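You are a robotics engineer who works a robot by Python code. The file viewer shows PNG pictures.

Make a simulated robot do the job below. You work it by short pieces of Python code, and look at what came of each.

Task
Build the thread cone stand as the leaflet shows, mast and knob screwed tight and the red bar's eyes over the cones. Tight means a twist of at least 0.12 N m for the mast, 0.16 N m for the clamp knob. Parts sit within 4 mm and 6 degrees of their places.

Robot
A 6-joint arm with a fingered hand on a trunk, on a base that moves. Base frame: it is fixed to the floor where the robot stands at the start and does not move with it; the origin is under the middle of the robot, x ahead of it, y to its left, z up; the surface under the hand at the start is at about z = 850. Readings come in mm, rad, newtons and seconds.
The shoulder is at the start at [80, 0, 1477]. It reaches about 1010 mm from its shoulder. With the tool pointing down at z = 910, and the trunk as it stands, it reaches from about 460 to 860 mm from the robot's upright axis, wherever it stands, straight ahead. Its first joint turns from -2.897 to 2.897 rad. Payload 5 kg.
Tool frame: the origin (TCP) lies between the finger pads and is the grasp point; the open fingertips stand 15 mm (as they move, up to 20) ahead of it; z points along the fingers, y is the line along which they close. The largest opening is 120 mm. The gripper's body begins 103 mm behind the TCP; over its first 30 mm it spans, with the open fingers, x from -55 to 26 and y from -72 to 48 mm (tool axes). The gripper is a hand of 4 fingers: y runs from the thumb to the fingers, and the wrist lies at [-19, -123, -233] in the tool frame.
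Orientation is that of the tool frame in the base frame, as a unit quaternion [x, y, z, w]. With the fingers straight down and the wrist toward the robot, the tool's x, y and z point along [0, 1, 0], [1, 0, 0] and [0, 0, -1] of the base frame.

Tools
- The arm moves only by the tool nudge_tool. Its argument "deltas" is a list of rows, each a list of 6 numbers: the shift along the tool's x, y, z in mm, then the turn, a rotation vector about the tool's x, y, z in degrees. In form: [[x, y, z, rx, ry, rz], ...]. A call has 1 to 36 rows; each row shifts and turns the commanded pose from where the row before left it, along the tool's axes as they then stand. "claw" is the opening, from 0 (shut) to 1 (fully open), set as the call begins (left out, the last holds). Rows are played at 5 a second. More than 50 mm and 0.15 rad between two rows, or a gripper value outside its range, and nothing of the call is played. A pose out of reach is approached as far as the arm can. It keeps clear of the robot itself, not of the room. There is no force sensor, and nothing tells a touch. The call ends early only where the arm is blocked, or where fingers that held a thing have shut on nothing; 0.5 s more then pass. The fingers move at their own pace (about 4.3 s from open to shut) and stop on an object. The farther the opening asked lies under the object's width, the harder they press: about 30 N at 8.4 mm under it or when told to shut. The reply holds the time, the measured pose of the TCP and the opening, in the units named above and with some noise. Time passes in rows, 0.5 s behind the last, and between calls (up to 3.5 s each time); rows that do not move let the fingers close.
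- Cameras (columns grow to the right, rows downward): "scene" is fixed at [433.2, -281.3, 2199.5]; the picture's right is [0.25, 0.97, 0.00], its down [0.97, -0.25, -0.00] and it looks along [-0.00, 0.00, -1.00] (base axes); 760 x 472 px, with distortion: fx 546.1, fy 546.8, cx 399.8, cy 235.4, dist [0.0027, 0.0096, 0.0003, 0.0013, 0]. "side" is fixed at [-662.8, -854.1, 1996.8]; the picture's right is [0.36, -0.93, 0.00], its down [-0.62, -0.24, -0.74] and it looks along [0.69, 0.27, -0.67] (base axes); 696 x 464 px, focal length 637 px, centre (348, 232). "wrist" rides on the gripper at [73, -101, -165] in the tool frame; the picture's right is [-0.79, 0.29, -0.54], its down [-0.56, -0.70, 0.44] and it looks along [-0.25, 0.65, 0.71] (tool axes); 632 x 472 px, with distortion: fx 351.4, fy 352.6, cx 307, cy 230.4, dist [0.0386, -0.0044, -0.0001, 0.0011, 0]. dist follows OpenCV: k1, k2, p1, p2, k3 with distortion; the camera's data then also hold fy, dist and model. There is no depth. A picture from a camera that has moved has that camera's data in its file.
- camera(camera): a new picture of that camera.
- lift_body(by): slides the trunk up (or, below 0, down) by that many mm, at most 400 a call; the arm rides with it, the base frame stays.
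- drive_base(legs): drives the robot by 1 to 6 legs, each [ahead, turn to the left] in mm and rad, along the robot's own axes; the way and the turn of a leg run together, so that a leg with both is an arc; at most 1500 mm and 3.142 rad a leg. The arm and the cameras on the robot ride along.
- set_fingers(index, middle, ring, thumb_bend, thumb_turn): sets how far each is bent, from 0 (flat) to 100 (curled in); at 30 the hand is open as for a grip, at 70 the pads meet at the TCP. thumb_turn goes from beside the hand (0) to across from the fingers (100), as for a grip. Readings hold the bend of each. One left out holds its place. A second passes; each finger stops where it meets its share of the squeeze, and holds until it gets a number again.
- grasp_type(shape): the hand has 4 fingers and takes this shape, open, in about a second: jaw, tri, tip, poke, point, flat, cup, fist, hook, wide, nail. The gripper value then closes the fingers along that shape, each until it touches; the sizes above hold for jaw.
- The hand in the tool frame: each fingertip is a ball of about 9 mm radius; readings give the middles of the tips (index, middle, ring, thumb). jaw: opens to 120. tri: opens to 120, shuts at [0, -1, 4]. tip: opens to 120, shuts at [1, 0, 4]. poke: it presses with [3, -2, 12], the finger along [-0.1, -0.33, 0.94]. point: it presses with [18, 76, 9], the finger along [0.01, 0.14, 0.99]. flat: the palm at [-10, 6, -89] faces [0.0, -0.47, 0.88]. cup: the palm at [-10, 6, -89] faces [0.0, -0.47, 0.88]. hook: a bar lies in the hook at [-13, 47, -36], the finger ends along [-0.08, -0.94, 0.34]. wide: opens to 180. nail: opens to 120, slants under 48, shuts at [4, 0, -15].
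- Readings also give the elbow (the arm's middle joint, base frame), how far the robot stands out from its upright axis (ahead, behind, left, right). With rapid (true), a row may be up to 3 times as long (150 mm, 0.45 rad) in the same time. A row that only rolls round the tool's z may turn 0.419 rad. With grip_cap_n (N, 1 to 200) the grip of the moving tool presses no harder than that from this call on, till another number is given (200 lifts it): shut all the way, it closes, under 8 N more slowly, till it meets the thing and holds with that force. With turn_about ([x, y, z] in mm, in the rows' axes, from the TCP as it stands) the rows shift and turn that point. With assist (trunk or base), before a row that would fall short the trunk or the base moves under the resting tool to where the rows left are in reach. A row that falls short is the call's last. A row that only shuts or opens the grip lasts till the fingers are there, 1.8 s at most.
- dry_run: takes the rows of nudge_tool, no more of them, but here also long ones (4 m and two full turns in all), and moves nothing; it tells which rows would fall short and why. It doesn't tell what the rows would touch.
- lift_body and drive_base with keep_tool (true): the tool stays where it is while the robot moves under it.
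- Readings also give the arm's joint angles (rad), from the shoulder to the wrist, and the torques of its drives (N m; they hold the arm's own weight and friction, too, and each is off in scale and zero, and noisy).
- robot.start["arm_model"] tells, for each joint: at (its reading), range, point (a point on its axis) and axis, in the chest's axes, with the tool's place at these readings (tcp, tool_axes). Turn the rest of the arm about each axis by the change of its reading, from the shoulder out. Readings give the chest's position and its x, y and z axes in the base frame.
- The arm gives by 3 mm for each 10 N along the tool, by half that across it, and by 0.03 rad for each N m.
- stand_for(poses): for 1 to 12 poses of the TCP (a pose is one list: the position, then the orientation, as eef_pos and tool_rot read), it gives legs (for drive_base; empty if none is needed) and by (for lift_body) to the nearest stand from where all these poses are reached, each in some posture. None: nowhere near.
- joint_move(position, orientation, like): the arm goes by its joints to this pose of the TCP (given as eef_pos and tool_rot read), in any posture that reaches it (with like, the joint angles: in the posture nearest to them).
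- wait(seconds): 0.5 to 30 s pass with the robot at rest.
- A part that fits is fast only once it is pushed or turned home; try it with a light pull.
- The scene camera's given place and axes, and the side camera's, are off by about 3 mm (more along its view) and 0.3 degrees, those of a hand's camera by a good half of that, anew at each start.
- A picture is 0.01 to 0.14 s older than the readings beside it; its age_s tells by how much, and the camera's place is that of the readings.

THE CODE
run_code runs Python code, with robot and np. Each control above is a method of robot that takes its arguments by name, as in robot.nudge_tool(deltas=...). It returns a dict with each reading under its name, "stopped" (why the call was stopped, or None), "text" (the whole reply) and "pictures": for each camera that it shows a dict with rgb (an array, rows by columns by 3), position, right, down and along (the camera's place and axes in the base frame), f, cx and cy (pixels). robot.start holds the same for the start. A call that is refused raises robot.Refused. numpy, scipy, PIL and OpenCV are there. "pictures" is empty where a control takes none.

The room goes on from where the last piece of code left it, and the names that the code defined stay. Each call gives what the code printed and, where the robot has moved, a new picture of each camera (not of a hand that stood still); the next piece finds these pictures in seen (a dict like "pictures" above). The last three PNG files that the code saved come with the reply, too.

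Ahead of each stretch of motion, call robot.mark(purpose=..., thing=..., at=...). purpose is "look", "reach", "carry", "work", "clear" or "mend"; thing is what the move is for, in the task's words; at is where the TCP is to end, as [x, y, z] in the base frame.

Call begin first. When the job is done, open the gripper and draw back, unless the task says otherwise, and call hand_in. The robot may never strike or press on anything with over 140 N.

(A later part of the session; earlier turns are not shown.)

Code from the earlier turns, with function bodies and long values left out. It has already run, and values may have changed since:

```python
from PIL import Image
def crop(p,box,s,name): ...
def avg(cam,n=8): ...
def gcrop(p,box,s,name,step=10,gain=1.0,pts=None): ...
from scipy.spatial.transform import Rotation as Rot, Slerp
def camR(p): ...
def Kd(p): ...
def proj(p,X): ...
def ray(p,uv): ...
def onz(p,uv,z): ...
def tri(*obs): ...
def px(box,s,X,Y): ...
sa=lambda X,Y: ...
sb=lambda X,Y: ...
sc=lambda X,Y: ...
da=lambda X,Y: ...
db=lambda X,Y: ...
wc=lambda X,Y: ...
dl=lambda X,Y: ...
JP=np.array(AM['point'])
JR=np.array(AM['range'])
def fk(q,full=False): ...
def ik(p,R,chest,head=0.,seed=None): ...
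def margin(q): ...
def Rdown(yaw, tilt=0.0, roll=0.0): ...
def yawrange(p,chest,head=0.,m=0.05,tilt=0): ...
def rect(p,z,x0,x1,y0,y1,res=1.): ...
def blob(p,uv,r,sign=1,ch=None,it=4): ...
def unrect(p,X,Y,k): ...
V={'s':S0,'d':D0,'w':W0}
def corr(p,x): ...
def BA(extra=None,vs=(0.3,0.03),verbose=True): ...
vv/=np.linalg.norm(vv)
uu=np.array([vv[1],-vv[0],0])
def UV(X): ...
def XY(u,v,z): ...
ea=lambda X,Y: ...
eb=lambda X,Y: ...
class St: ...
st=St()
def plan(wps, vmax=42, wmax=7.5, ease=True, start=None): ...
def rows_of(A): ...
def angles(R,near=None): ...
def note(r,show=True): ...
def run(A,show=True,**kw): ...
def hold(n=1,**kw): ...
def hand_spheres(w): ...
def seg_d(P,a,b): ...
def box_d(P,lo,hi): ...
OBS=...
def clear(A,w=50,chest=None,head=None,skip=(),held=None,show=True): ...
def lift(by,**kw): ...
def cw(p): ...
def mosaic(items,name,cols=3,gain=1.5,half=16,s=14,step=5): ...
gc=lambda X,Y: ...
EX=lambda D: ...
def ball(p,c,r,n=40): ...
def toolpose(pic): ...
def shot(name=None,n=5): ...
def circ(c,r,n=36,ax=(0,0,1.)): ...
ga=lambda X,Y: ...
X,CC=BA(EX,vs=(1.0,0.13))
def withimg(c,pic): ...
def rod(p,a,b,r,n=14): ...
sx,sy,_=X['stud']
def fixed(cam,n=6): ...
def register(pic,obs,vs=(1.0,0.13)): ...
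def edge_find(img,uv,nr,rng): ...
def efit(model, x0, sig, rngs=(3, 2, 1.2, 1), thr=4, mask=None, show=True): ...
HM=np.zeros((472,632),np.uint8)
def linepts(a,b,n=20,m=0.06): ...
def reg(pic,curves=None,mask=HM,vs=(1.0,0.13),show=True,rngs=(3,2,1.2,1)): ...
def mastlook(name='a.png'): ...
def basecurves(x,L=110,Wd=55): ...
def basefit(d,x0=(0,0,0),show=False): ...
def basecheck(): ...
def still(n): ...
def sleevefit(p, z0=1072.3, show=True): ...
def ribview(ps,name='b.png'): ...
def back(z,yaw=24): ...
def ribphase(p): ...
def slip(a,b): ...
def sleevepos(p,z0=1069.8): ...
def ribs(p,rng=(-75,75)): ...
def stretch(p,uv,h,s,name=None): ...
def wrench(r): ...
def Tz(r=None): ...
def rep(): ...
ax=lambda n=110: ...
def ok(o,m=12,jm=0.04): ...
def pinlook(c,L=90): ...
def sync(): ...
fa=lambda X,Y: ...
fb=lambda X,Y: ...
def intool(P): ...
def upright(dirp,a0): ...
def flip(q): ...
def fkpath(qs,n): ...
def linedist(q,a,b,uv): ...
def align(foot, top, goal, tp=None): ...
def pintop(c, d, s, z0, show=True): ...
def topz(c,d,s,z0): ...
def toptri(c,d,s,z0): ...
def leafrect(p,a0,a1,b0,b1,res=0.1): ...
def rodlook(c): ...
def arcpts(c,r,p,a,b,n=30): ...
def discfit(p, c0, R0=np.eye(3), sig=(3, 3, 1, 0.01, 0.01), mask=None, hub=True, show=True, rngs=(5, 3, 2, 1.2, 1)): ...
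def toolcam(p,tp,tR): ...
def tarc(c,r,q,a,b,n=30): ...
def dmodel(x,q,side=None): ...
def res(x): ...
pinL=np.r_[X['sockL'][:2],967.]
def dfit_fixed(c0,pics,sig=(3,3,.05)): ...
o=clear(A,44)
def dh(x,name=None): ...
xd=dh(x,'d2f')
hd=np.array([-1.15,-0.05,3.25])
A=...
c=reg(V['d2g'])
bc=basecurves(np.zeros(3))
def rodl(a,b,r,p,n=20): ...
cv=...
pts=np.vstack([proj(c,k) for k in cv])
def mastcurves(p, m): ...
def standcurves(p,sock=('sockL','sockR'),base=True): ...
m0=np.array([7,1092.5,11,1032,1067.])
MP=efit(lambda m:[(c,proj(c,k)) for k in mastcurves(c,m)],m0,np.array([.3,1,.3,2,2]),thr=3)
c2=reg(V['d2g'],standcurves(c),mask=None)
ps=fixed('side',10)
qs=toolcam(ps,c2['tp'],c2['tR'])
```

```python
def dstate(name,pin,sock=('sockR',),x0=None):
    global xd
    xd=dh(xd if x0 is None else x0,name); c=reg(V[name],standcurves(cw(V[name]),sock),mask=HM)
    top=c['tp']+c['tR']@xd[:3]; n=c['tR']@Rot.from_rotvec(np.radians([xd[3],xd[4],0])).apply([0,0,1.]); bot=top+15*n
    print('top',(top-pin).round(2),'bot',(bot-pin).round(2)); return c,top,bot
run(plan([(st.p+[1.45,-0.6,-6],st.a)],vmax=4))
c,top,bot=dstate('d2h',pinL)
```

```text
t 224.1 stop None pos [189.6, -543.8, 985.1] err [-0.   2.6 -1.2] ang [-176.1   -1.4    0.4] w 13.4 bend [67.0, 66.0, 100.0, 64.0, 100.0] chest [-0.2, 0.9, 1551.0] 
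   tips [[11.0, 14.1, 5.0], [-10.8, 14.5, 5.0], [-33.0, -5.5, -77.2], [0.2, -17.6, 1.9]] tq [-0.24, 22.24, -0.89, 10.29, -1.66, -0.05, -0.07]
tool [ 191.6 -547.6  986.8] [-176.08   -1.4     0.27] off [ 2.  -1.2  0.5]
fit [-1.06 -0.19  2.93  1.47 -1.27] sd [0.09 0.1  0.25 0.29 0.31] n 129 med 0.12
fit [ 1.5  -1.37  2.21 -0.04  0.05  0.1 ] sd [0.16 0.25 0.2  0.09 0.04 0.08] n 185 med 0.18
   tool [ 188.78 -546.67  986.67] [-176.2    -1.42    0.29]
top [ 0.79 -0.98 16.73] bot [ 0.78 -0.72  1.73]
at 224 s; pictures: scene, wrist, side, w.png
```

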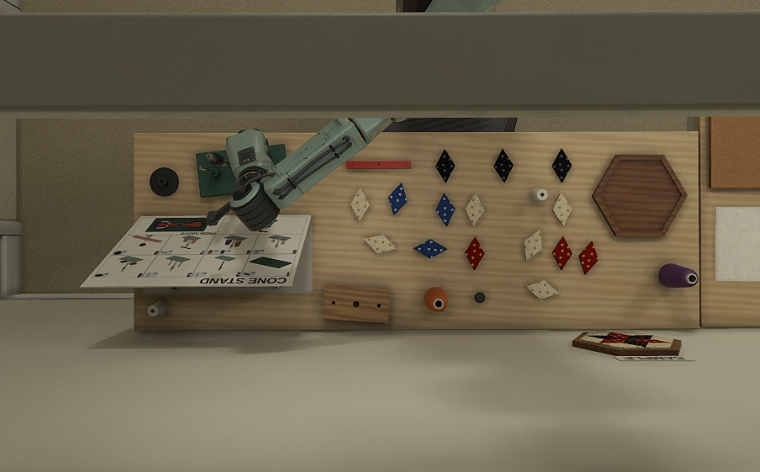

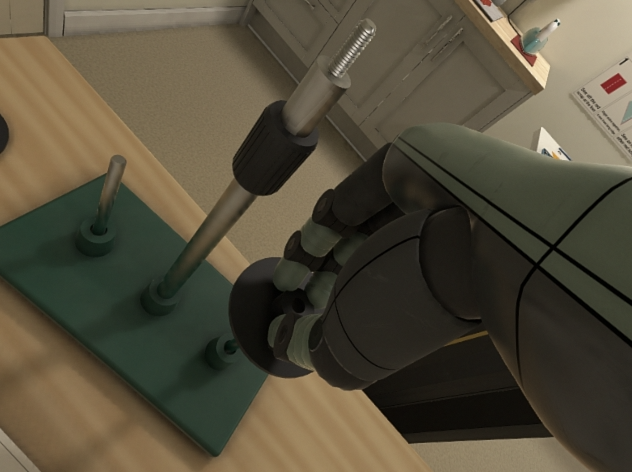

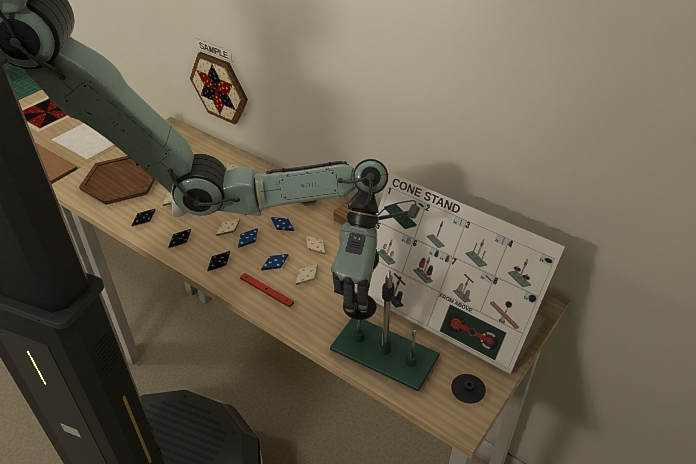

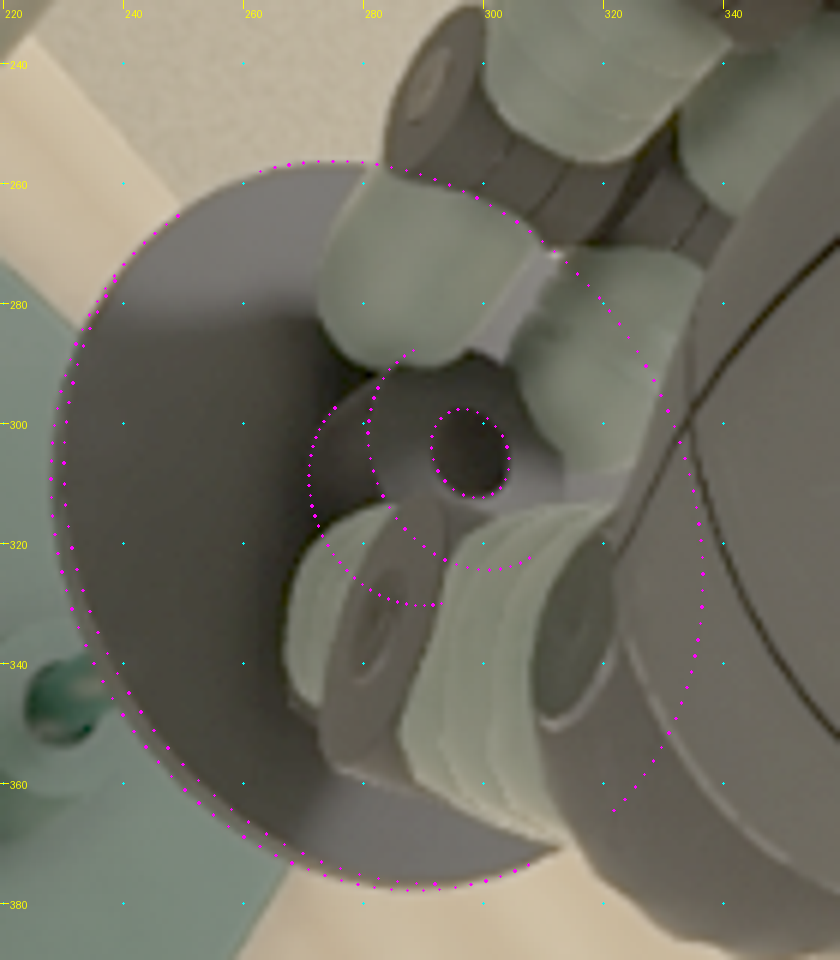

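```python
b=np.r_[st.p,st.a]
run(np.array([b+[-0.65,0.75,dz,0,0,0] for dz in (-0.7,-2,-3.5,-5,-6.5)]))
c,top,bot=dstate('d2i',pinL)
```

```text
t 225.4 stop None pos [189.8, -544.7, 978.2] err [ 0.8  0.9 -1.6] ang [-176.1   -1.4    0.4] w 13.4 bend [67.0, 66.0, 100.0, 64.0, 100.0] chest [-0.1, 0.9, 1551.0] 
   tips [[11.0, 14.1, 5.0], [-10.8, 14.5, 5.0], [-33.0, -5.5, -77.2], [0.2, -17.6, 1.9]] tq [-0.27, 21.43, -0.98, 10.26, -1.69, -0.19, -0.07]
tool [ 190.  -546.7  979.1] [-176.15   -1.34    0.26] off [ 1.1 -1.1 -0.7]
fit [-1.08 -0.15  3.03  1.44 -1.26] sd [0.09 0.1  0.24 0.28 0.3 ] n 133 med 0.11
fit [ 1.59 -1.21  1.69 -0.06 -0.12  0.07] sd [0.14 0.23 0.15 0.09 0.04 0.07] n 193 med 0.13
   tool [ 187.87 -546.16  979.01] [-176.17   -1.25    0.38]
top [-0.16 -0.45  8.97] bot [-0.12 -0.22 -6.03]
at 225 s; pictures: scene, wrist, side, w.png
```

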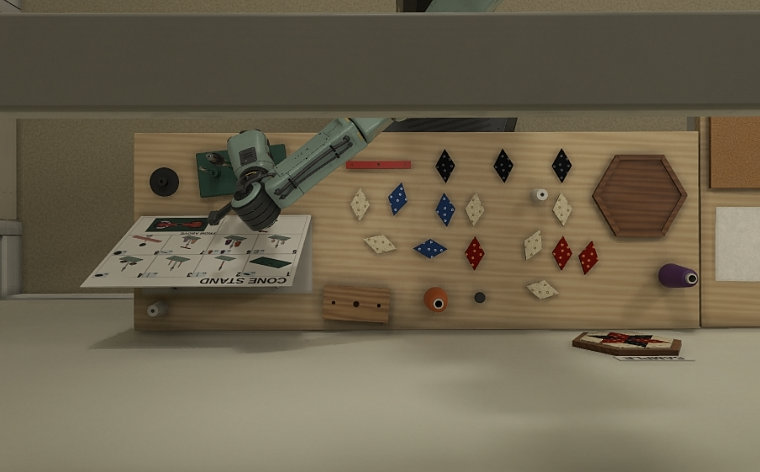

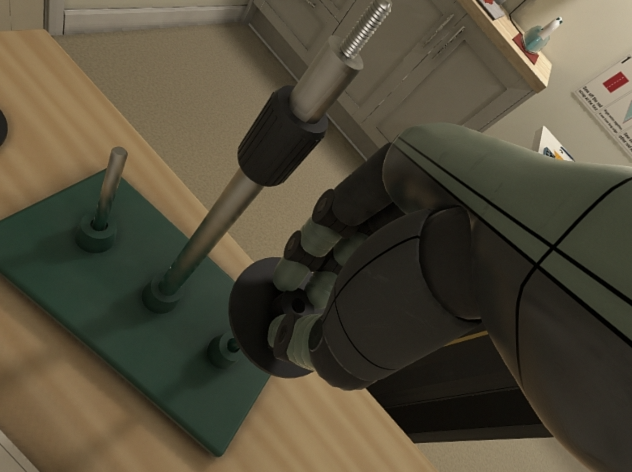

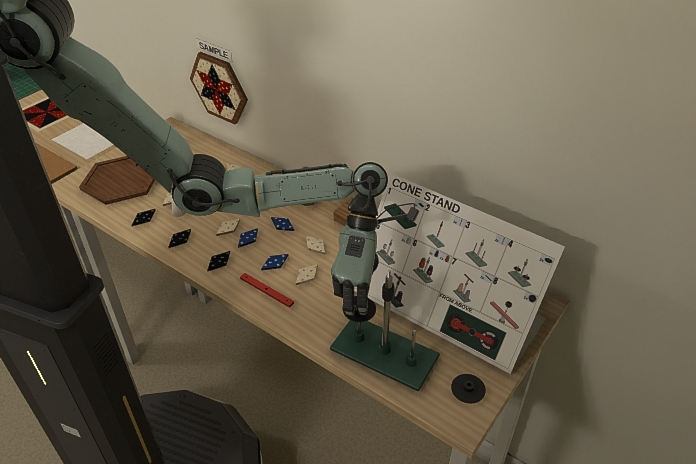

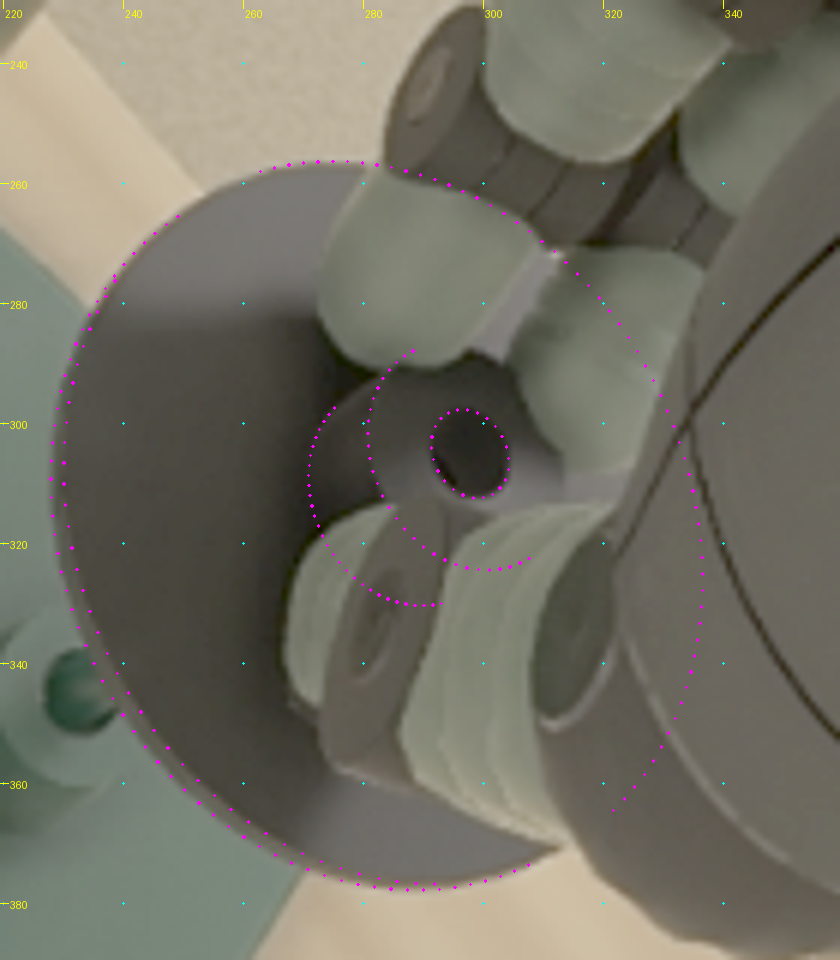

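```python
run(plan([(st.p+[0.1,0.3,-77.7],st.a)],vmax=10))
c,top,bot=dstate('d2j',X['sockL'])
```

```text
t 227.8 stop None pos [189.2, -544.4, 902.3] err [0.1 0.9 0.2] ang [-176.1   -1.4    0.4] w 12.8 bend [67.0, 66.0, 100.0, 65.0, 100.0] chest [-0.2, 1.0, 1551.0] 
   tips [[11.0, 14.1, 5.0], [-10.8, 14.5, 5.0], [-33.0, -5.5, -77.2], [1.4, -19.1, 3.3]] tq [-0.53, 22.1, -0.12, 9.87, -1.58, -0.38, -0.07]
tool [ 190.1 -544.8  903.3] [-176.19   -1.36    0.31] off [1.1 0.5 1.3]
fit [-0.99 -0.65  3.42  0.77 -0.04] sd [0.11 0.12 0.33 0.33 0.34] n 126 med 0.18
fit [ 0.39 -1.06  0.9  -0.07 -0.02 -0.01] sd [0.27 0.3  0.25 0.11 0.08 0.08] n 114 med 0.13
   tool [ 188.93 -544.84  903.31] [-176.21   -1.28    0.29]
top [ 1.4   0.81 17.61] bot [1.27 0.73 2.61]
at 228 s; pictures: scene, wrist, side, w.png
```

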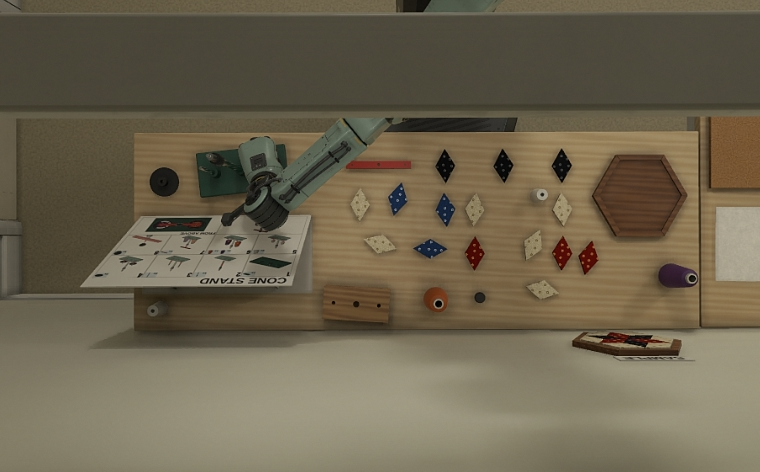

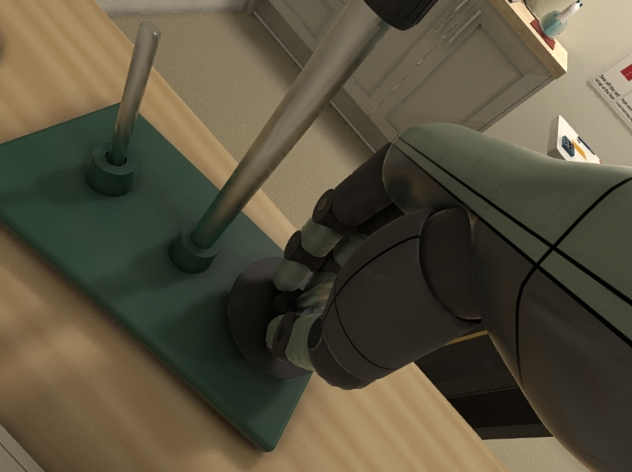

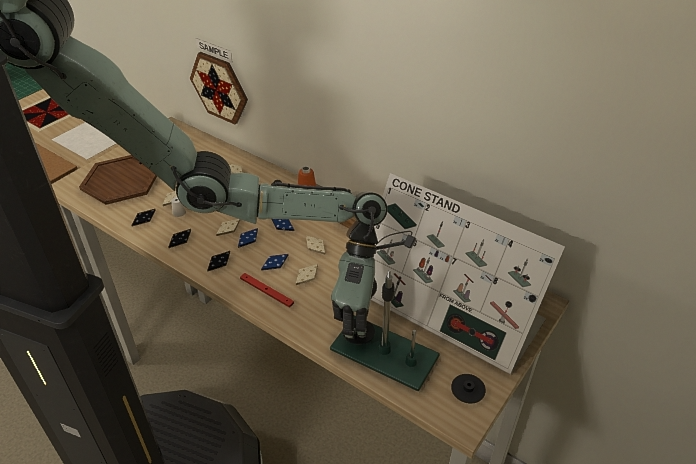

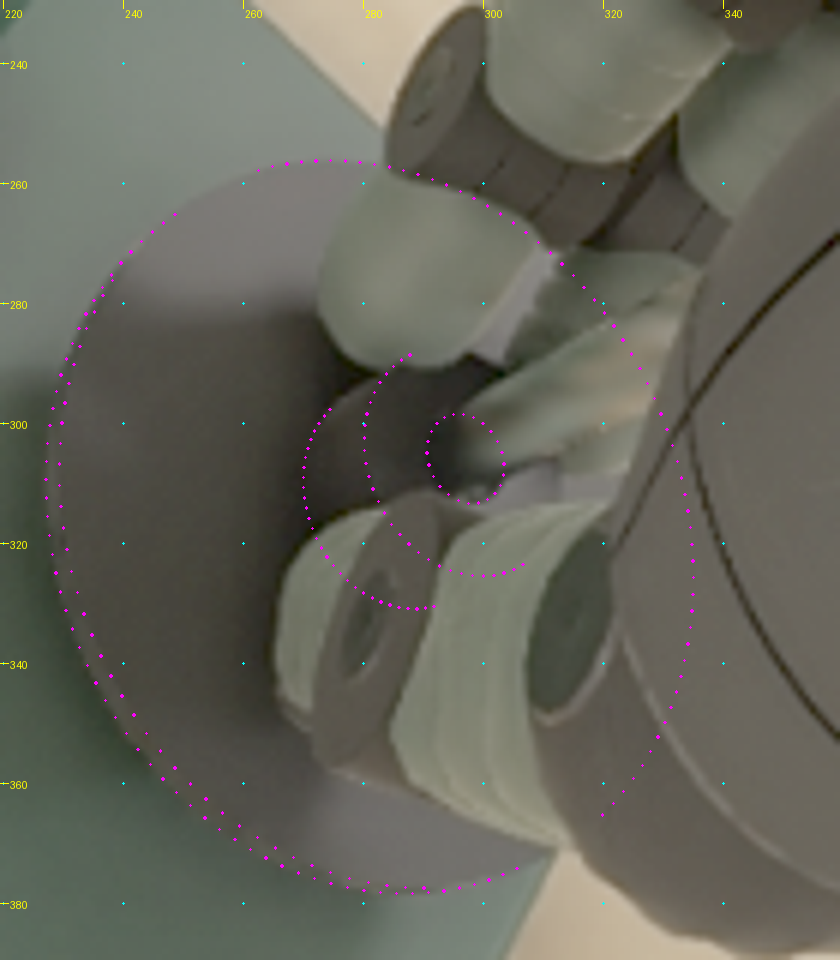

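```python
run(plan([(st.p+[-1.0,-0.6,-2.7],st.a)],vmax=1.6))
c,top,bot=dstate('d2k',X['sockL'])
ps=fixed('side',6)
gcrop(ps,(120,370,290,464),7,'/tmp/s.png',gain=2.0)
print(robot.start['arm_model']); print(JR, np.linalg.norm(JP[3]-JP[1]),np.linalg.norm(JP[5]-JP[3]))
```

```text
t 228.9 stop None pos [188.9, -545.2, 899.9] err [0.8 0.7 0.5] ang [-176.1   -1.1    0.4] w 15.4 bend [68.0, 67.0, 100.0, 64.0, 100.0] chest [0.0, 0.5, 1551.4] 
   tips [[10.9, 12.9, 3.9], [-12.0, 15.3, 4.3], [-33.0, -5.5, -77.2], [0.1, -17.9, 2.7]] tq [-0.79, 19.62, -0.77, 8.11, -0.97, -0.11, -0.08]
tool [ 190.1 -546.1  901.3] [-176.17   -1.24    0.38] off [ 2.  -0.2  2. ]
fit [-0.61 -1.59 -0.24 -2.   -3.96] sd [0.13 0.13 0.36 0.42 0.39] n 118 med 0.22
fit [ 0.43 -0.97  1.24  0.09 -0.    0.13] sd [0.27 0.3  0.25 0.11 0.08 0.08] n 106 med 0.1
   tool [ 188.21 -546.38  901.2 ] [-176.21   -1.34    0.49]
top [ 1.72 -1.03 19.14] bot [ 0.79 -0.18  4.19]
{'at': [0.77231, 0.37751, 0.0, 2.02615, 0.45605, -1.8764, -0.5147], 'range': [[-2.86234, 2.86234], [-1.15192, 2.16421], [0.0, 0.0], [0.03491, 2.56563], [-2.86234, 2.86234], [-2.00713, 2.00713], [-3.00197, 3.00197]], 'point': [[79.9, 0.2, 105.1], [79.9, 0.2, 0.1], [112.2, -31.3, -113.5], [213.2, -129.7, -364.1], [286.1, -200.7, -309.7], [397.5, -309.2, -138.7], [439.6, -309.2, -194.6]], 'axis': [[0.0001, -0.0001, -1.0], [-0.6977, -0.7164, 0.0], [0.0, 0.0, 0.0], [-0.6977, -0.7164, 0.0], [0.4819, -0.4694, 0.7399], [-0.393, -0.8705, -0.2962], [0.6019, 0.0, -0.7986]], 'slides': [False, False, False, False, False, False, False], 'tcp': [520.4, -289.8, -371.6], 'tool_axes': [[-0.0002, 1.0, -0.0001], [1.0, 0.0002, 0.0001], [0.0001, -0.0001, -1.0]]}
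[[-2.862  2.862]
 [-1.152  2.164]
 [ 0.     0.   ]
 [ 0.035  2.566]
 [-2.862  2.862]
 [-2.007  2.007]
 [-3.002  3.002]] 409.0043276054668 342.0407870415457
at 229 s; pictures: scene, wrist, side, w.png, s.png
```

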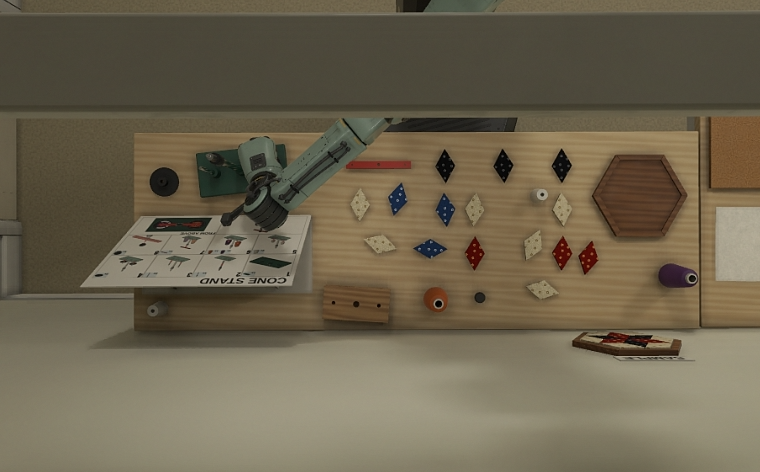

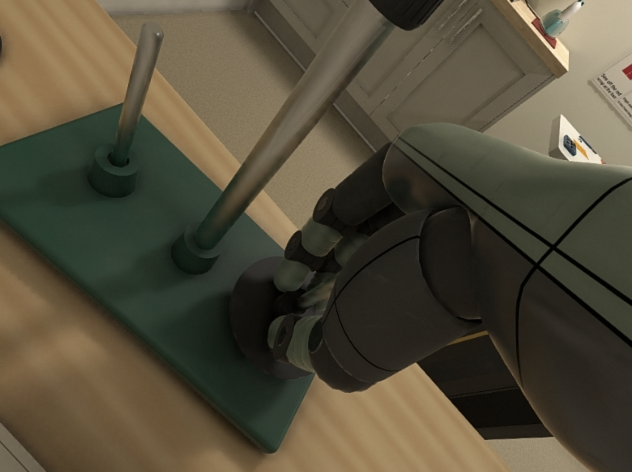

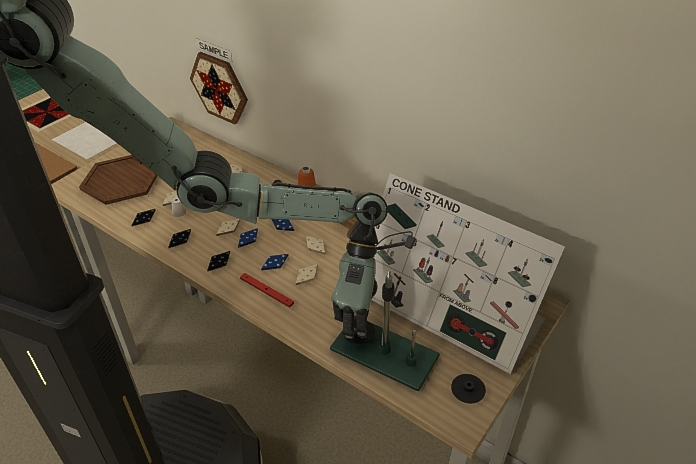

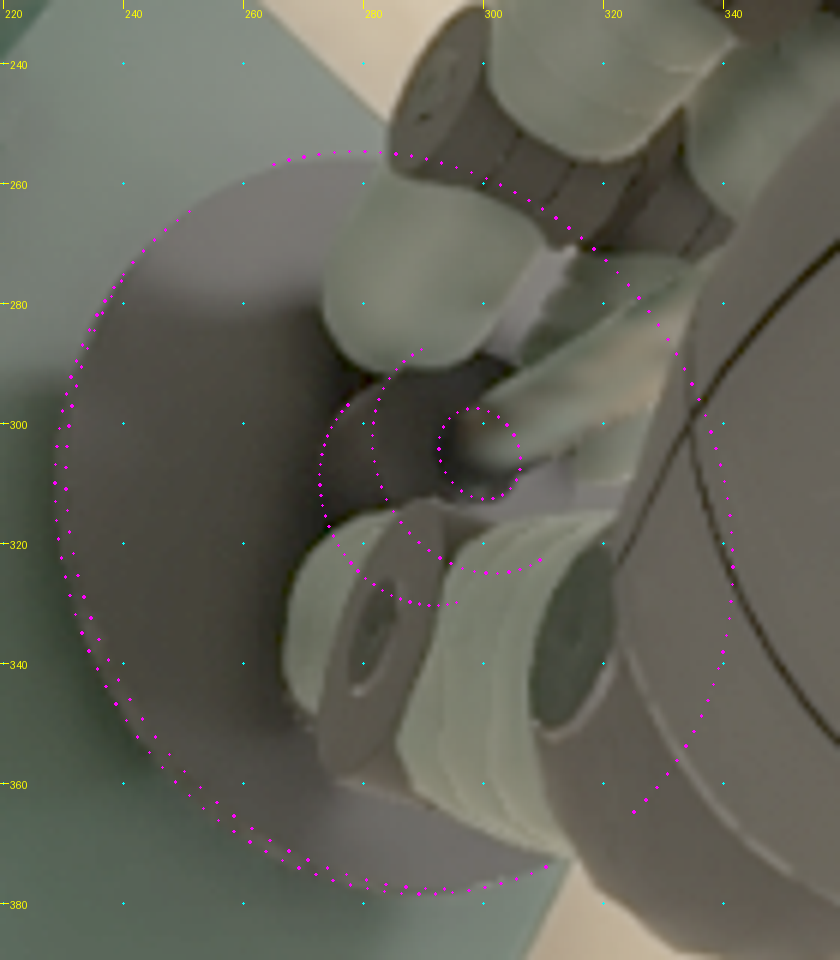

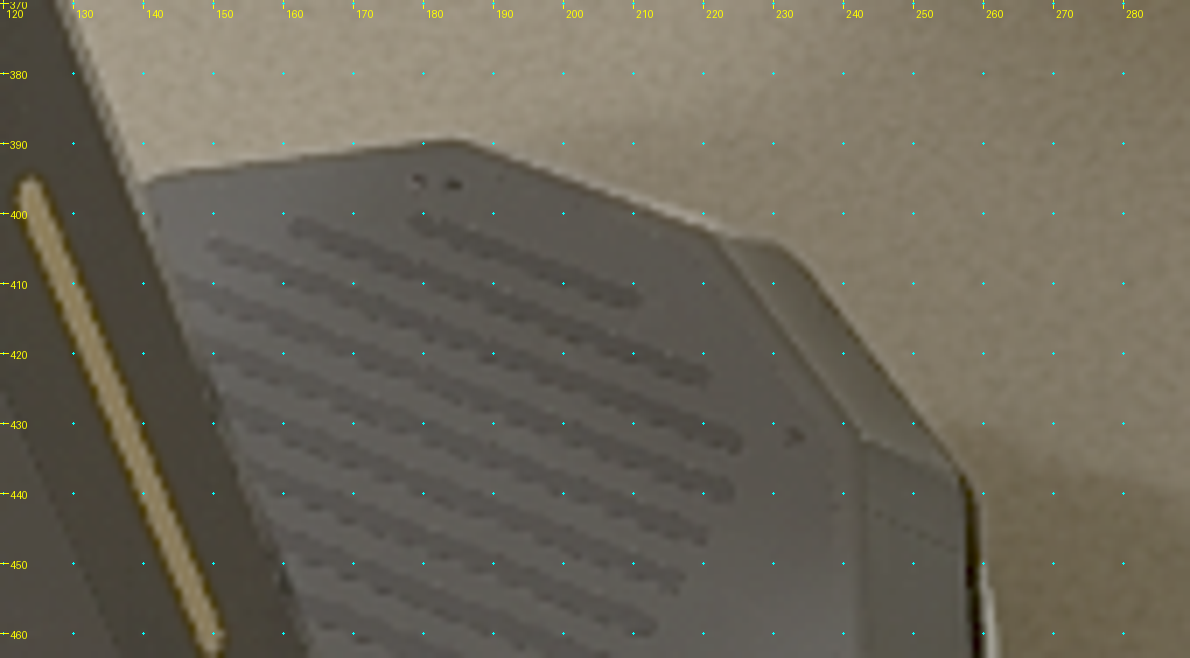

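```python
for z in (200,250,300,350):
    print(z,[onz(ps,u,z)[:2].round(0).tolist() for u in [(140,395),(184,389.5),(222,403),(242,432),(231,404.5),(258,438),(259,463)]])
pc=fixed('scene',10)
gcrop(pc,(120,270,200,340),12,'/tmp/c.png',gain=1.8)
for z in (200,250,300): print([onz(pc,u,z)[:2].round(0).tolist() for u in [(364,119),(367,131),(517,119),(515,131)]])
h1=blob(pc,(152.3,310.6),3,-1); h2=blob(pc,(542,194.3),3,-1); print(h1,onz(pc,h1,895.6),UV(onz(pc,h1,895.6)),onz(pc,h2,895.6))
def Q(R): return Rot.from_matrix(R).as_quat().tolist()
H1=onz(pc,h1,895.6)
print(robot.stand_for(poses=[list(H1-[0,0,12])+Q(Rdown(78,0,10)),list(H1-[0,0,12])+Q(Rdown(78,0,-10))])['text'])
print(Rdown(78,0,10)@[0,0,-1.]@uu, Rdown(78,10,0)@[0,0,-1.]@vv)
```

```text
200 [[199.0, 217.0], [270.0, 94.0], [271.0, -48.0], [203.0, -159.0], [277.0, -78.0], [203.0, -215.0], [130.0, -256.0]]
250 [[175.0, 187.0], [244.0, 68.0], [245.0, -71.0], [179.0, -178.0], [251.0, -100.0], [179.0, -233.0], [108.0, -273.0]]
300 [[151.0, 158.0], [218.0, 42.0], [219.0, -93.0], [155.0, -198.0], [225.0, -121.0], [155.0, -250.0], [86.0, -289.0]]
350 [[127.0, 128.0], [192.0, 15.0], [193.0, -116.0], [130.0, -217.0], [199.0, -143.0], [130.0, -268.0], [64.0, -306.0]]
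[[-13.0, -289.0], [32.0, -290.0], [132.0, 254.0], [172.0, 235.0]]
[[-2.0, -289.0], [42.0, -290.0], [139.0, 241.0], [179.0, 223.0]]
[[9.0, -289.0], [52.0, -289.0], [147.0, 227.0], [185.0, 210.0]]
[152.23  310.525] [ 454.343 -893.851  895.6  ] [ 664.323 -751.048  895.6  ] [425.663  79.589 895.6  ]
legs: [[0.0, 1.504], [-1127.5, 0.0], [0.0, -1.504]]
by: -100.0
0.17347629491626182 0.17347629491626182
at 229 s; pictures: scene, wrist, side, c.png
```

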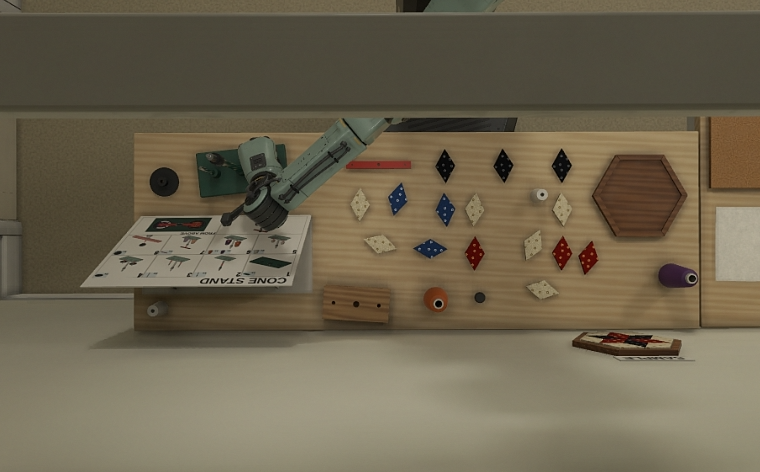

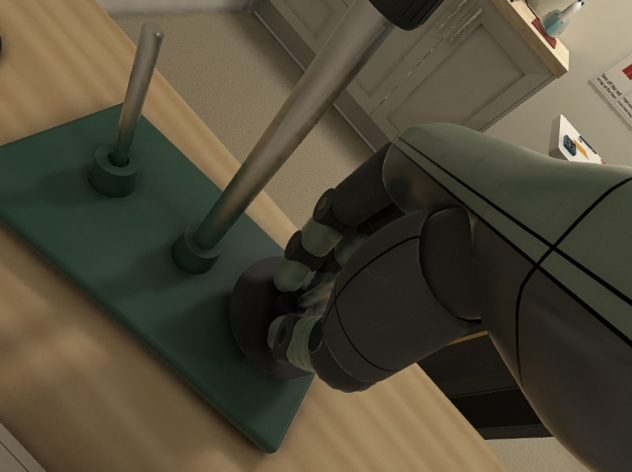

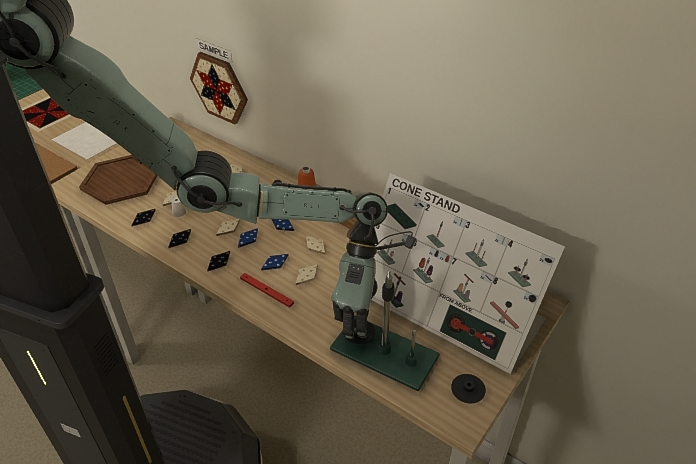

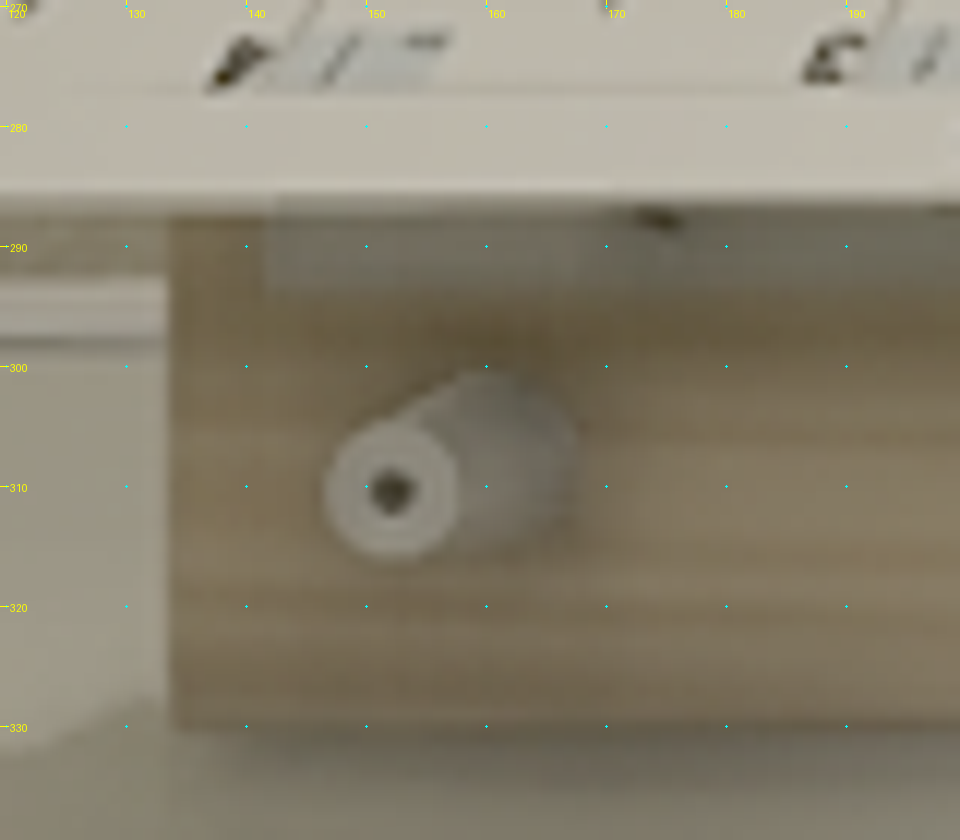

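```python
def ballpts(p,c,r,n=40):
    return proj(p,circ(c,r,n,c-p['position']))
def showhand(p,tp,tR,S,name,s=6,pad=8):
    P=S[:,:3]@tR.T+tp; pts=np.vstack([ballpts(p,c_,r_) for c_,r_ in zip(P,S[:,3])])
    lo=pts.min(0).astype(int)-pad; hi=pts.max(0).astype(int)+pad
    gcrop(p,(lo[0],lo[1],hi[0],hi[1]),s,name,gain=1.8,pts=pts)
showhand(ps,c['tp'],c['tR'],hand_spheres(16),'/tmp/s.png',6); showhand(pc,c['tp'],c['tR'],hand_spheres(16),'/tmp/c.png',9)
```

```text
at 229 s; pictures: s.png, c.png
```

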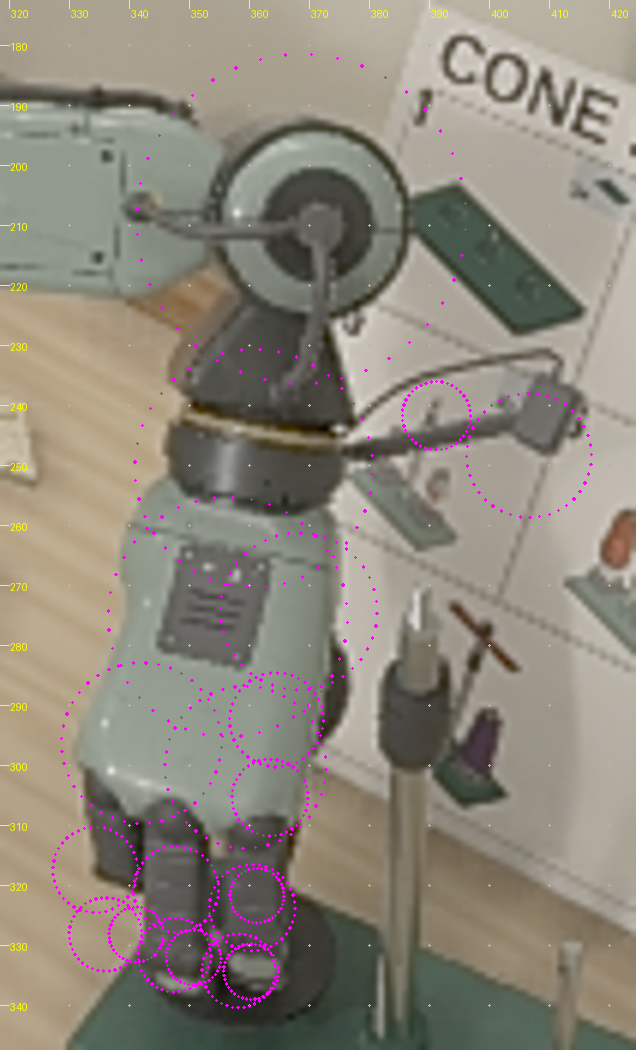

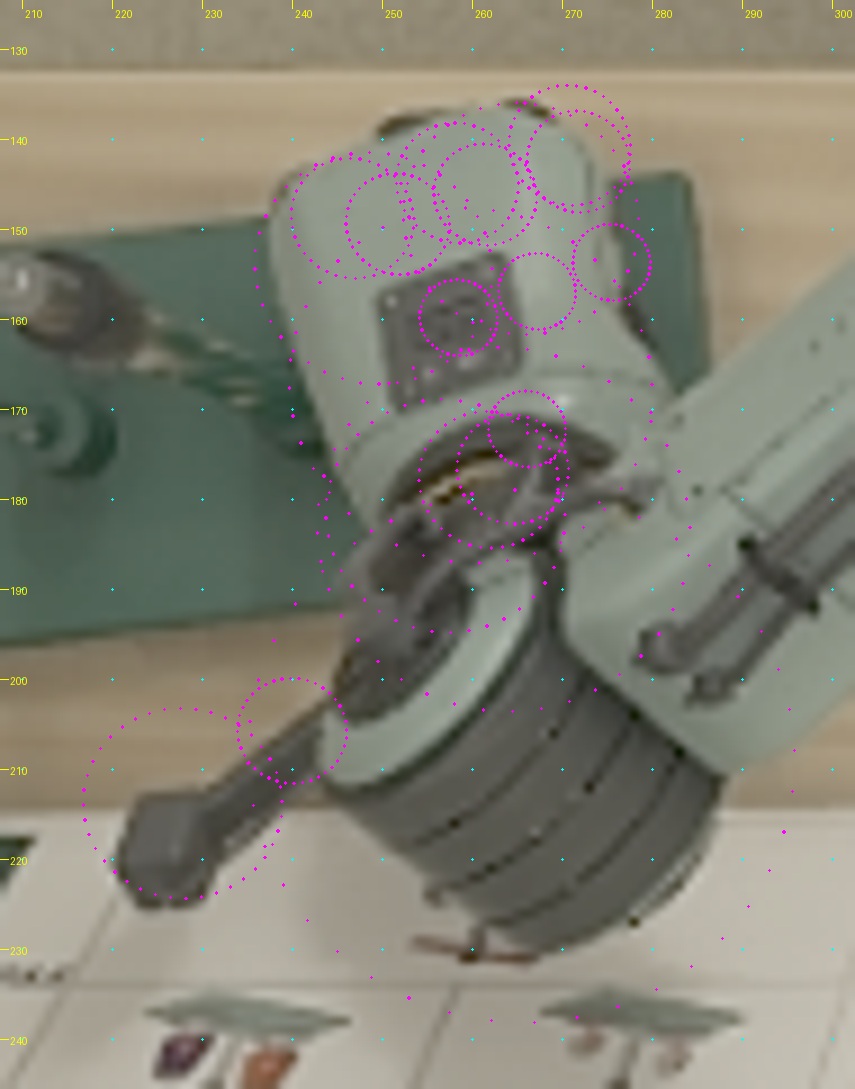

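```python
hand_spheres_old=hand_spheres
SH=['tri']
def hand_spheres(w):
    h=w/2+9
    S=[(11,h,5,9),(-11.5,h,4.5,9),(-36,h,0,9),(0,-h,3,9),(12,h*.7+28,-22,11.5),(-13,h*.7+28,-22,11.5),(-40,h*.7+28,-24,11.5),(15,h*.35+36,-55,13),(-14,h*.35+36,-55,13),(-44,h*.35+34,-55,13),(0,-h*.7-20,-35,13),(0,-h*.35-32,-70,17),(4,20,-100,26),(-33,20,-100,26),(4,-50,-115,25),(-15,-25,-130,39),(-18,-65,-165,38),(-19,-123,-233,48),(76.5,-110,-175,19),(45,-100,-187,12),(-19,-95,-200,34),(-44,34,-82,14),(15,34,-82,14)]
    if SH[0]=='tri': S[2]=(-33,-6,-75,10); S[6]=(-38,-4,-48,11.5); S[9]=(-43,22,-45,12.5)
    return np.array(S,float)
OBS['mast']=([sx,sy,880],[sx,sy,1088],7); OBS['stud']=([sx,sy,1090],[sx,sy,1107],3); OBS['sleeve']=([sx,sy,1040],[sx,sy,1064],12.5)
hU=np.arctan2(uu[1],uu[0])
H1=onz(pc,h1,895.6); pinR=np.r_[X['sockR'][:2],967.]
ch=XY(-110,-770,1380); hd_=hU+np.radians(10)
res=[]
for yw in range(45,100,5):
  for ti in (0,-5,-10):
    for ro in (0,-4,-8,-12):
        A=[np.r_[H1-[0,0,9]+[0,0,dz],yw,ti,ro] for dz in (0,)]
        o=clear(A,44,chest=ch,head=hd_,show=False)
        best=max((min(min(v[0] for k,v in clear([np.r_[pinR[:2],z,y2,ti,ro] for z in (933,960,1010)],36,chest=ch,head=hd_,show=False,skip=('pin2',)).items() if k!='jm'),99),y2) for y2 in (-30,-15,0,15))
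        res.append((min(o['wall'][0],o['leaf'][0],best[0]),yw,ti,ro,o['wall'],o['leaf'],o['jm'],best))
res.sort(reverse=True)
for r in res[:25]: print(r)
```

```text
(10.72, 80, 0, -8, (10.72, 0, 9), (20.73, 0, 28), (0.32, 0, 2), (12.52, -15))
(10.36, 80, -5, -8, (10.36, 0, 9), (68.26, 0, 16), (-9.0, 0, 0), (11.82, -15))
(10.0, 80, -10, -8, (10.0, 0, 9), (77.79, 0, 16), (-9.0, 0, 0), (10.63, -30))
(8.76, 75, -10, -8, (8.76, 0, 9), (71.42, 0, 16), (-9.0, 0, 0), (10.63, -30))
(8.72, 75, -5, -8, (8.72, 0, 9), (34.21, 0, 28), (0.4, 0, 2), (11.82, -15))
(8.69, 75, 0, -8, (8.69, 0, 9), (20.21, 0, 28), (0.49, 0, 4), (12.52, -15))
(7.8, 70, -10, -8, (7.8, 0, 9), (48.89, 0, 28), (0.49, 0, 2), (10.63, -30))
(7.36, 70, -5, -8, (7.36, 0, 9), (35.44, 0, 28), (0.5, 0, 4), (11.82, -15))
(7.12, 65, -10, -8, (7.12, 0, 9), (49.56, 0, 28), (0.53, 0, 4), (10.63, -30))
(6.93, 70, 0, -8, (6.93, 0, 9), (18.77, 0, 29), (0.49, 0, 4), (12.52, -15))
(6.77, 50, -10, -8, (6.77, 0, 21), (20.69, 0, 18), (0.62, 0, 4), (10.63, -30))
(6.74, 60, -10, -8, (6.74, 0, 9), (41.18, 0, 18), (0.55, 0, 4), (10.63, -30))
(6.67, 45, -10, -8, (6.67, 0, 21), (13.03, 0, 18), (0.66, 0, 4), (10.63, -30))
(6.64, 55, -10, -8, (6.64, 0, 9), (30.45, 0, 18), (0.58, 0, 4), (10.63, -30))
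(6.28, 65, -5, -8, (6.28, 0, 9), (33.66, 0, 29), (0.52, 0, 4), (11.82, -15))
(5.6, 85, -5, -12, (15.44, 0, 17), (65.48, 0, 16), (-9.0, 0, 0), (5.6, -15))
(5.6, 80, -5, -12, (13.95, 0, 9), (36.16, 0, 28), (0.45, 0, 2), (5.6, -15))
(5.6, 75, -5, -12, (12.34, 0, 9), (37.43, 0, 28), (0.49, 0, 4), (5.6, -15))
(5.6, 70, -5, -12, (10.98, 0, 9), (34.94, 0, 29), (0.5, 0, 4), (5.6, -15))
(5.6, 65, -5, -12, (9.88, 0, 9), (32.39, 0, 29), (0.53, 0, 4), (5.6, -15))
(5.6, 60, -5, -12, (9.05, 0, 9), (26.8, 0, 18), (0.56, 0, 4), (5.6, -15))
(5.6, 55, -5, -12, (8.49, 0, 9), (17.52, 0, 18), (0.59, 0, 4), (5.6, -15))
(5.6, 50, -5, -12, (8.21, 0, 9), (10.67, 0, 18), (0.62, 0, 4), (5.6, -15))
(5.51, 60, -5, -8, (5.51, 0, 9), (29.19, 0, 18), (0.54, 0, 4), (11.82, -15))
(5.47, 65, 0, -8, (5.47, 0, 9), (15.99, 0, 29), (0.5, 0, 4), (12.52, -15))
at 229 s; pictures: none, as the robot has not moved
```

```python
def chrange(P,a,base,head,m=0.08):
    okz=[]
    for z in range(1200,1561,10):
        q_,_=ik(P,Rdown(*a),np.r_[base[:2],z],head)
        if q_ is not None and margin(q_).min()>m and q_[3]>0.35: okz.append(z)
    return (okz[0],okz[-1]) if okz else None
D1=X['disc1']
for (u_,v_) in [(-105,-770),(-115,-850),(-125,-920),(-135,-1000),(-150,-770),(-150,-850),(-150,-920)]:
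    for hh in (0,15,35):
        b_=XY(u_,v_,0); h_=hU+np.radians(hh)
        print(u_,v_,hh,'disc1',chrange(D1+[0,0,3],(-14,-1.5,0),b_,h_),'pinD',chrange(np.r_[pinR[:2],992],(-12,-1.5,0),b_,h_),'pinH',chrange(np.r_[pinR[:2],1010],(-14,-4,-9),b_,h_),chrange(np.r_[pinR[:2],1010],(-14,-10,-9),b_,h_),'H1',chrange(H1-[0,0,9],(78,-4,-9),b_,h_),chrange(H1-[0,0,9],(72,-10,-10),b_,h_))
```

```text
-105 -770 0 disc1 (1310, 1560) pinD (1400, 1560) pinH (1390, 1560) (1410, 1560) H1 (1200, 1400) (1200, 1420)
-105 -770 15 disc1 (1300, 1560) pinD (1420, 1560) pinH (1410, 1560) (1420, 1560) H1 (1200, 1380) (1200, 1400)
-105 -770 35 disc1 (1280, 1560) pinD (1410, 1560) pinH (1420, 1560) (1430, 1560) H1 (1200, 1340) (1200, 1360)
-115 -850 0 disc1 (1270, 1560) pinD (1370, 1560) pinH (1400, 1560) (1360, 1560) H1 (1200, 1400) (1200, 1420)
-115 -850 15 disc1 (1280, 1560) pinD (1370, 1560) pinH (1400, 1560) (1360, 1560) H1 (1200, 1390) (1200, 1410)
-115 -850 35 disc1 (1270, 1560) pinD (1370, 1560) pinH (1390, 1560) (1350, 1560) H1 (1200, 1350) (1200, 1380)
-125 -920 0 disc1 (1240, 1560) pinD (1370, 1560) pinH (1400, 1560) (1360, 1560) H1 (1200, 1380) (1200, 1410)
-125 -920 15 disc1 (1240, 1560) pinD (1370, 1560) pinH (1400, 1560) (1350, 1560) H1 (1200, 1370) (1200, 1400)
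-125 -920 35 disc1 (1240, 1560) pinD (1360, 1560) pinH (1390, 1560) (1350, 1560) H1 (1200, 1340) (1200, 1370)
-135 -1000 0 disc1 (1240, 1560) pinD (1350, 1560) pinH (1380, 1560) (1340, 1560) H1 (1200, 1320) (1200, 1370)
-135 -1000 15 disc1 (1240, 1560) pinD (1350, 1560) pinH (1380, 1560) (1340, 1560) H1 (1200, 1320) (1200, 1370)
-135 -1000 35 disc1 (1230, 1560) pinD (1350, 1560) pinH (1380, 1560) (1330, 1560) H1 (1200, 1290) (1200, 1340)
-150 -770 0 disc1 (1230, 1560) pinD (1360, 1560) pinH (1380, 1560) (1340, 1560) H1 (1200, 1260) (1200, 1310)
-150 -770 15 disc1 (1230, 1560) pinD (1360, 1560) pinH (1370, 1560) (1360, 1560) H1 (1200, 1220) (1200, 1280)
-150 -770 35 disc1 (1230, 1560) pinD (1360, 1560) pinH (1370, 1560) (1370, 1560) H1 None None
-150 -850 0 disc1 (1230, 1560) pinD (1360, 1560) pinH (1380, 1560) (1340, 1560) H1 (1200, 1300) (1200, 1340)
-150 -850 15 disc1 (1230, 1560) pinD (1360, 1560) pinH (1380, 1560) (1340, 1560) H1 (1200, 1280) (1200, 1330)
-150 -850 35 disc1 (1230, 1560) pinD (1360, 1560) pinH (1370, 1560) (1330, 1560) H1 (1200, 1200) (1200, 1270)
-150 -920 0 disc1 (1230, 1560) pinD (1360, 1560) pinH (1380, 1560) (1340, 1560) H1 (1200, 1300) (1200, 1350)
-150 -920 15 disc1 (1230, 1560) pinD (1360, 1560) pinH (1380, 1560) (1340, 1560) H1 (1200, 1290) (1200, 1340)
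-150 -920 35 disc1 (1230, 1560) pinD (1350, 1560) pinH (1380, 1560) (1330, 1560) H1 (1200, 1230) (1200, 1300)
at 229 s; pictures: none, as the robot has not moved
```

```python
B1=XY(-110,-820,0); print(B1)
foot=np.vstack([circ(B1*t,345,60) for t in (0.5,1)]+[circ(B1+[0,0,300],345,30),linepts([-663,-854,0],[-663,-854,1997],40)])
def vis(p,P):
    d=(P-p['position'])@p['along']; uv=proj(p,P); m=(d>0.55*np.linalg.norm(P-p['position'],axis=1))&(uv[:,0]>0)&(uv[:,0]<632)&(uv[:,1]>0)&(uv[:,1]<472); return uv[m]
sc=sorted([(len(vis(V[k],foot)),k) for k in V if V[k]['rgb'].shape[1]==632],reverse=True); print(sc)
ims=[]
for n,k in sc[:14:2][:6]:
    gcrop(V[k],(0,0,632,472),1,'/tmp/_a.jpg',step=200,gain=1.5,pts=vis(V[k],foot)); ims.append(np.array(Image.open('/tmp/_a.jpg')))
Image.fromarray(np.vstack([np.hstack(ims[:3]),np.hstack(ims[3:])])).save('/tmp/m.png')
```

```text
[-312.47 -766.07    0.  ]
[(161, 'w23'), (161, 'd2i'), (161, 'd2h'), (161, 'd2g'), (158, 'w12'), (158, 'd2k'), (158, 'd2j'), (114, 'w20'), (111, 'w24'), (55, 'w11'), (52, 'w21'), (51, 'w22'), (45, 'w5'), (45, 'w2'), (45, 'd2f'), (44, 'w4'), (44, 'w3'), (41, 'd2e'), (41, 'd2d'), (41, 'd2c'), (26, 'w28'), (22, 'd2fell'), (22, 'd2b'), (18, 'w25'), (18, 'd2held'), (18, '/tmp/w.png'), (12, 'w7'), (10, 'w6'), (6, 'w27'), (1, 'w26'), (0, 'w1'), (0, 'w')]
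at 229 s; pictures: m.png
```

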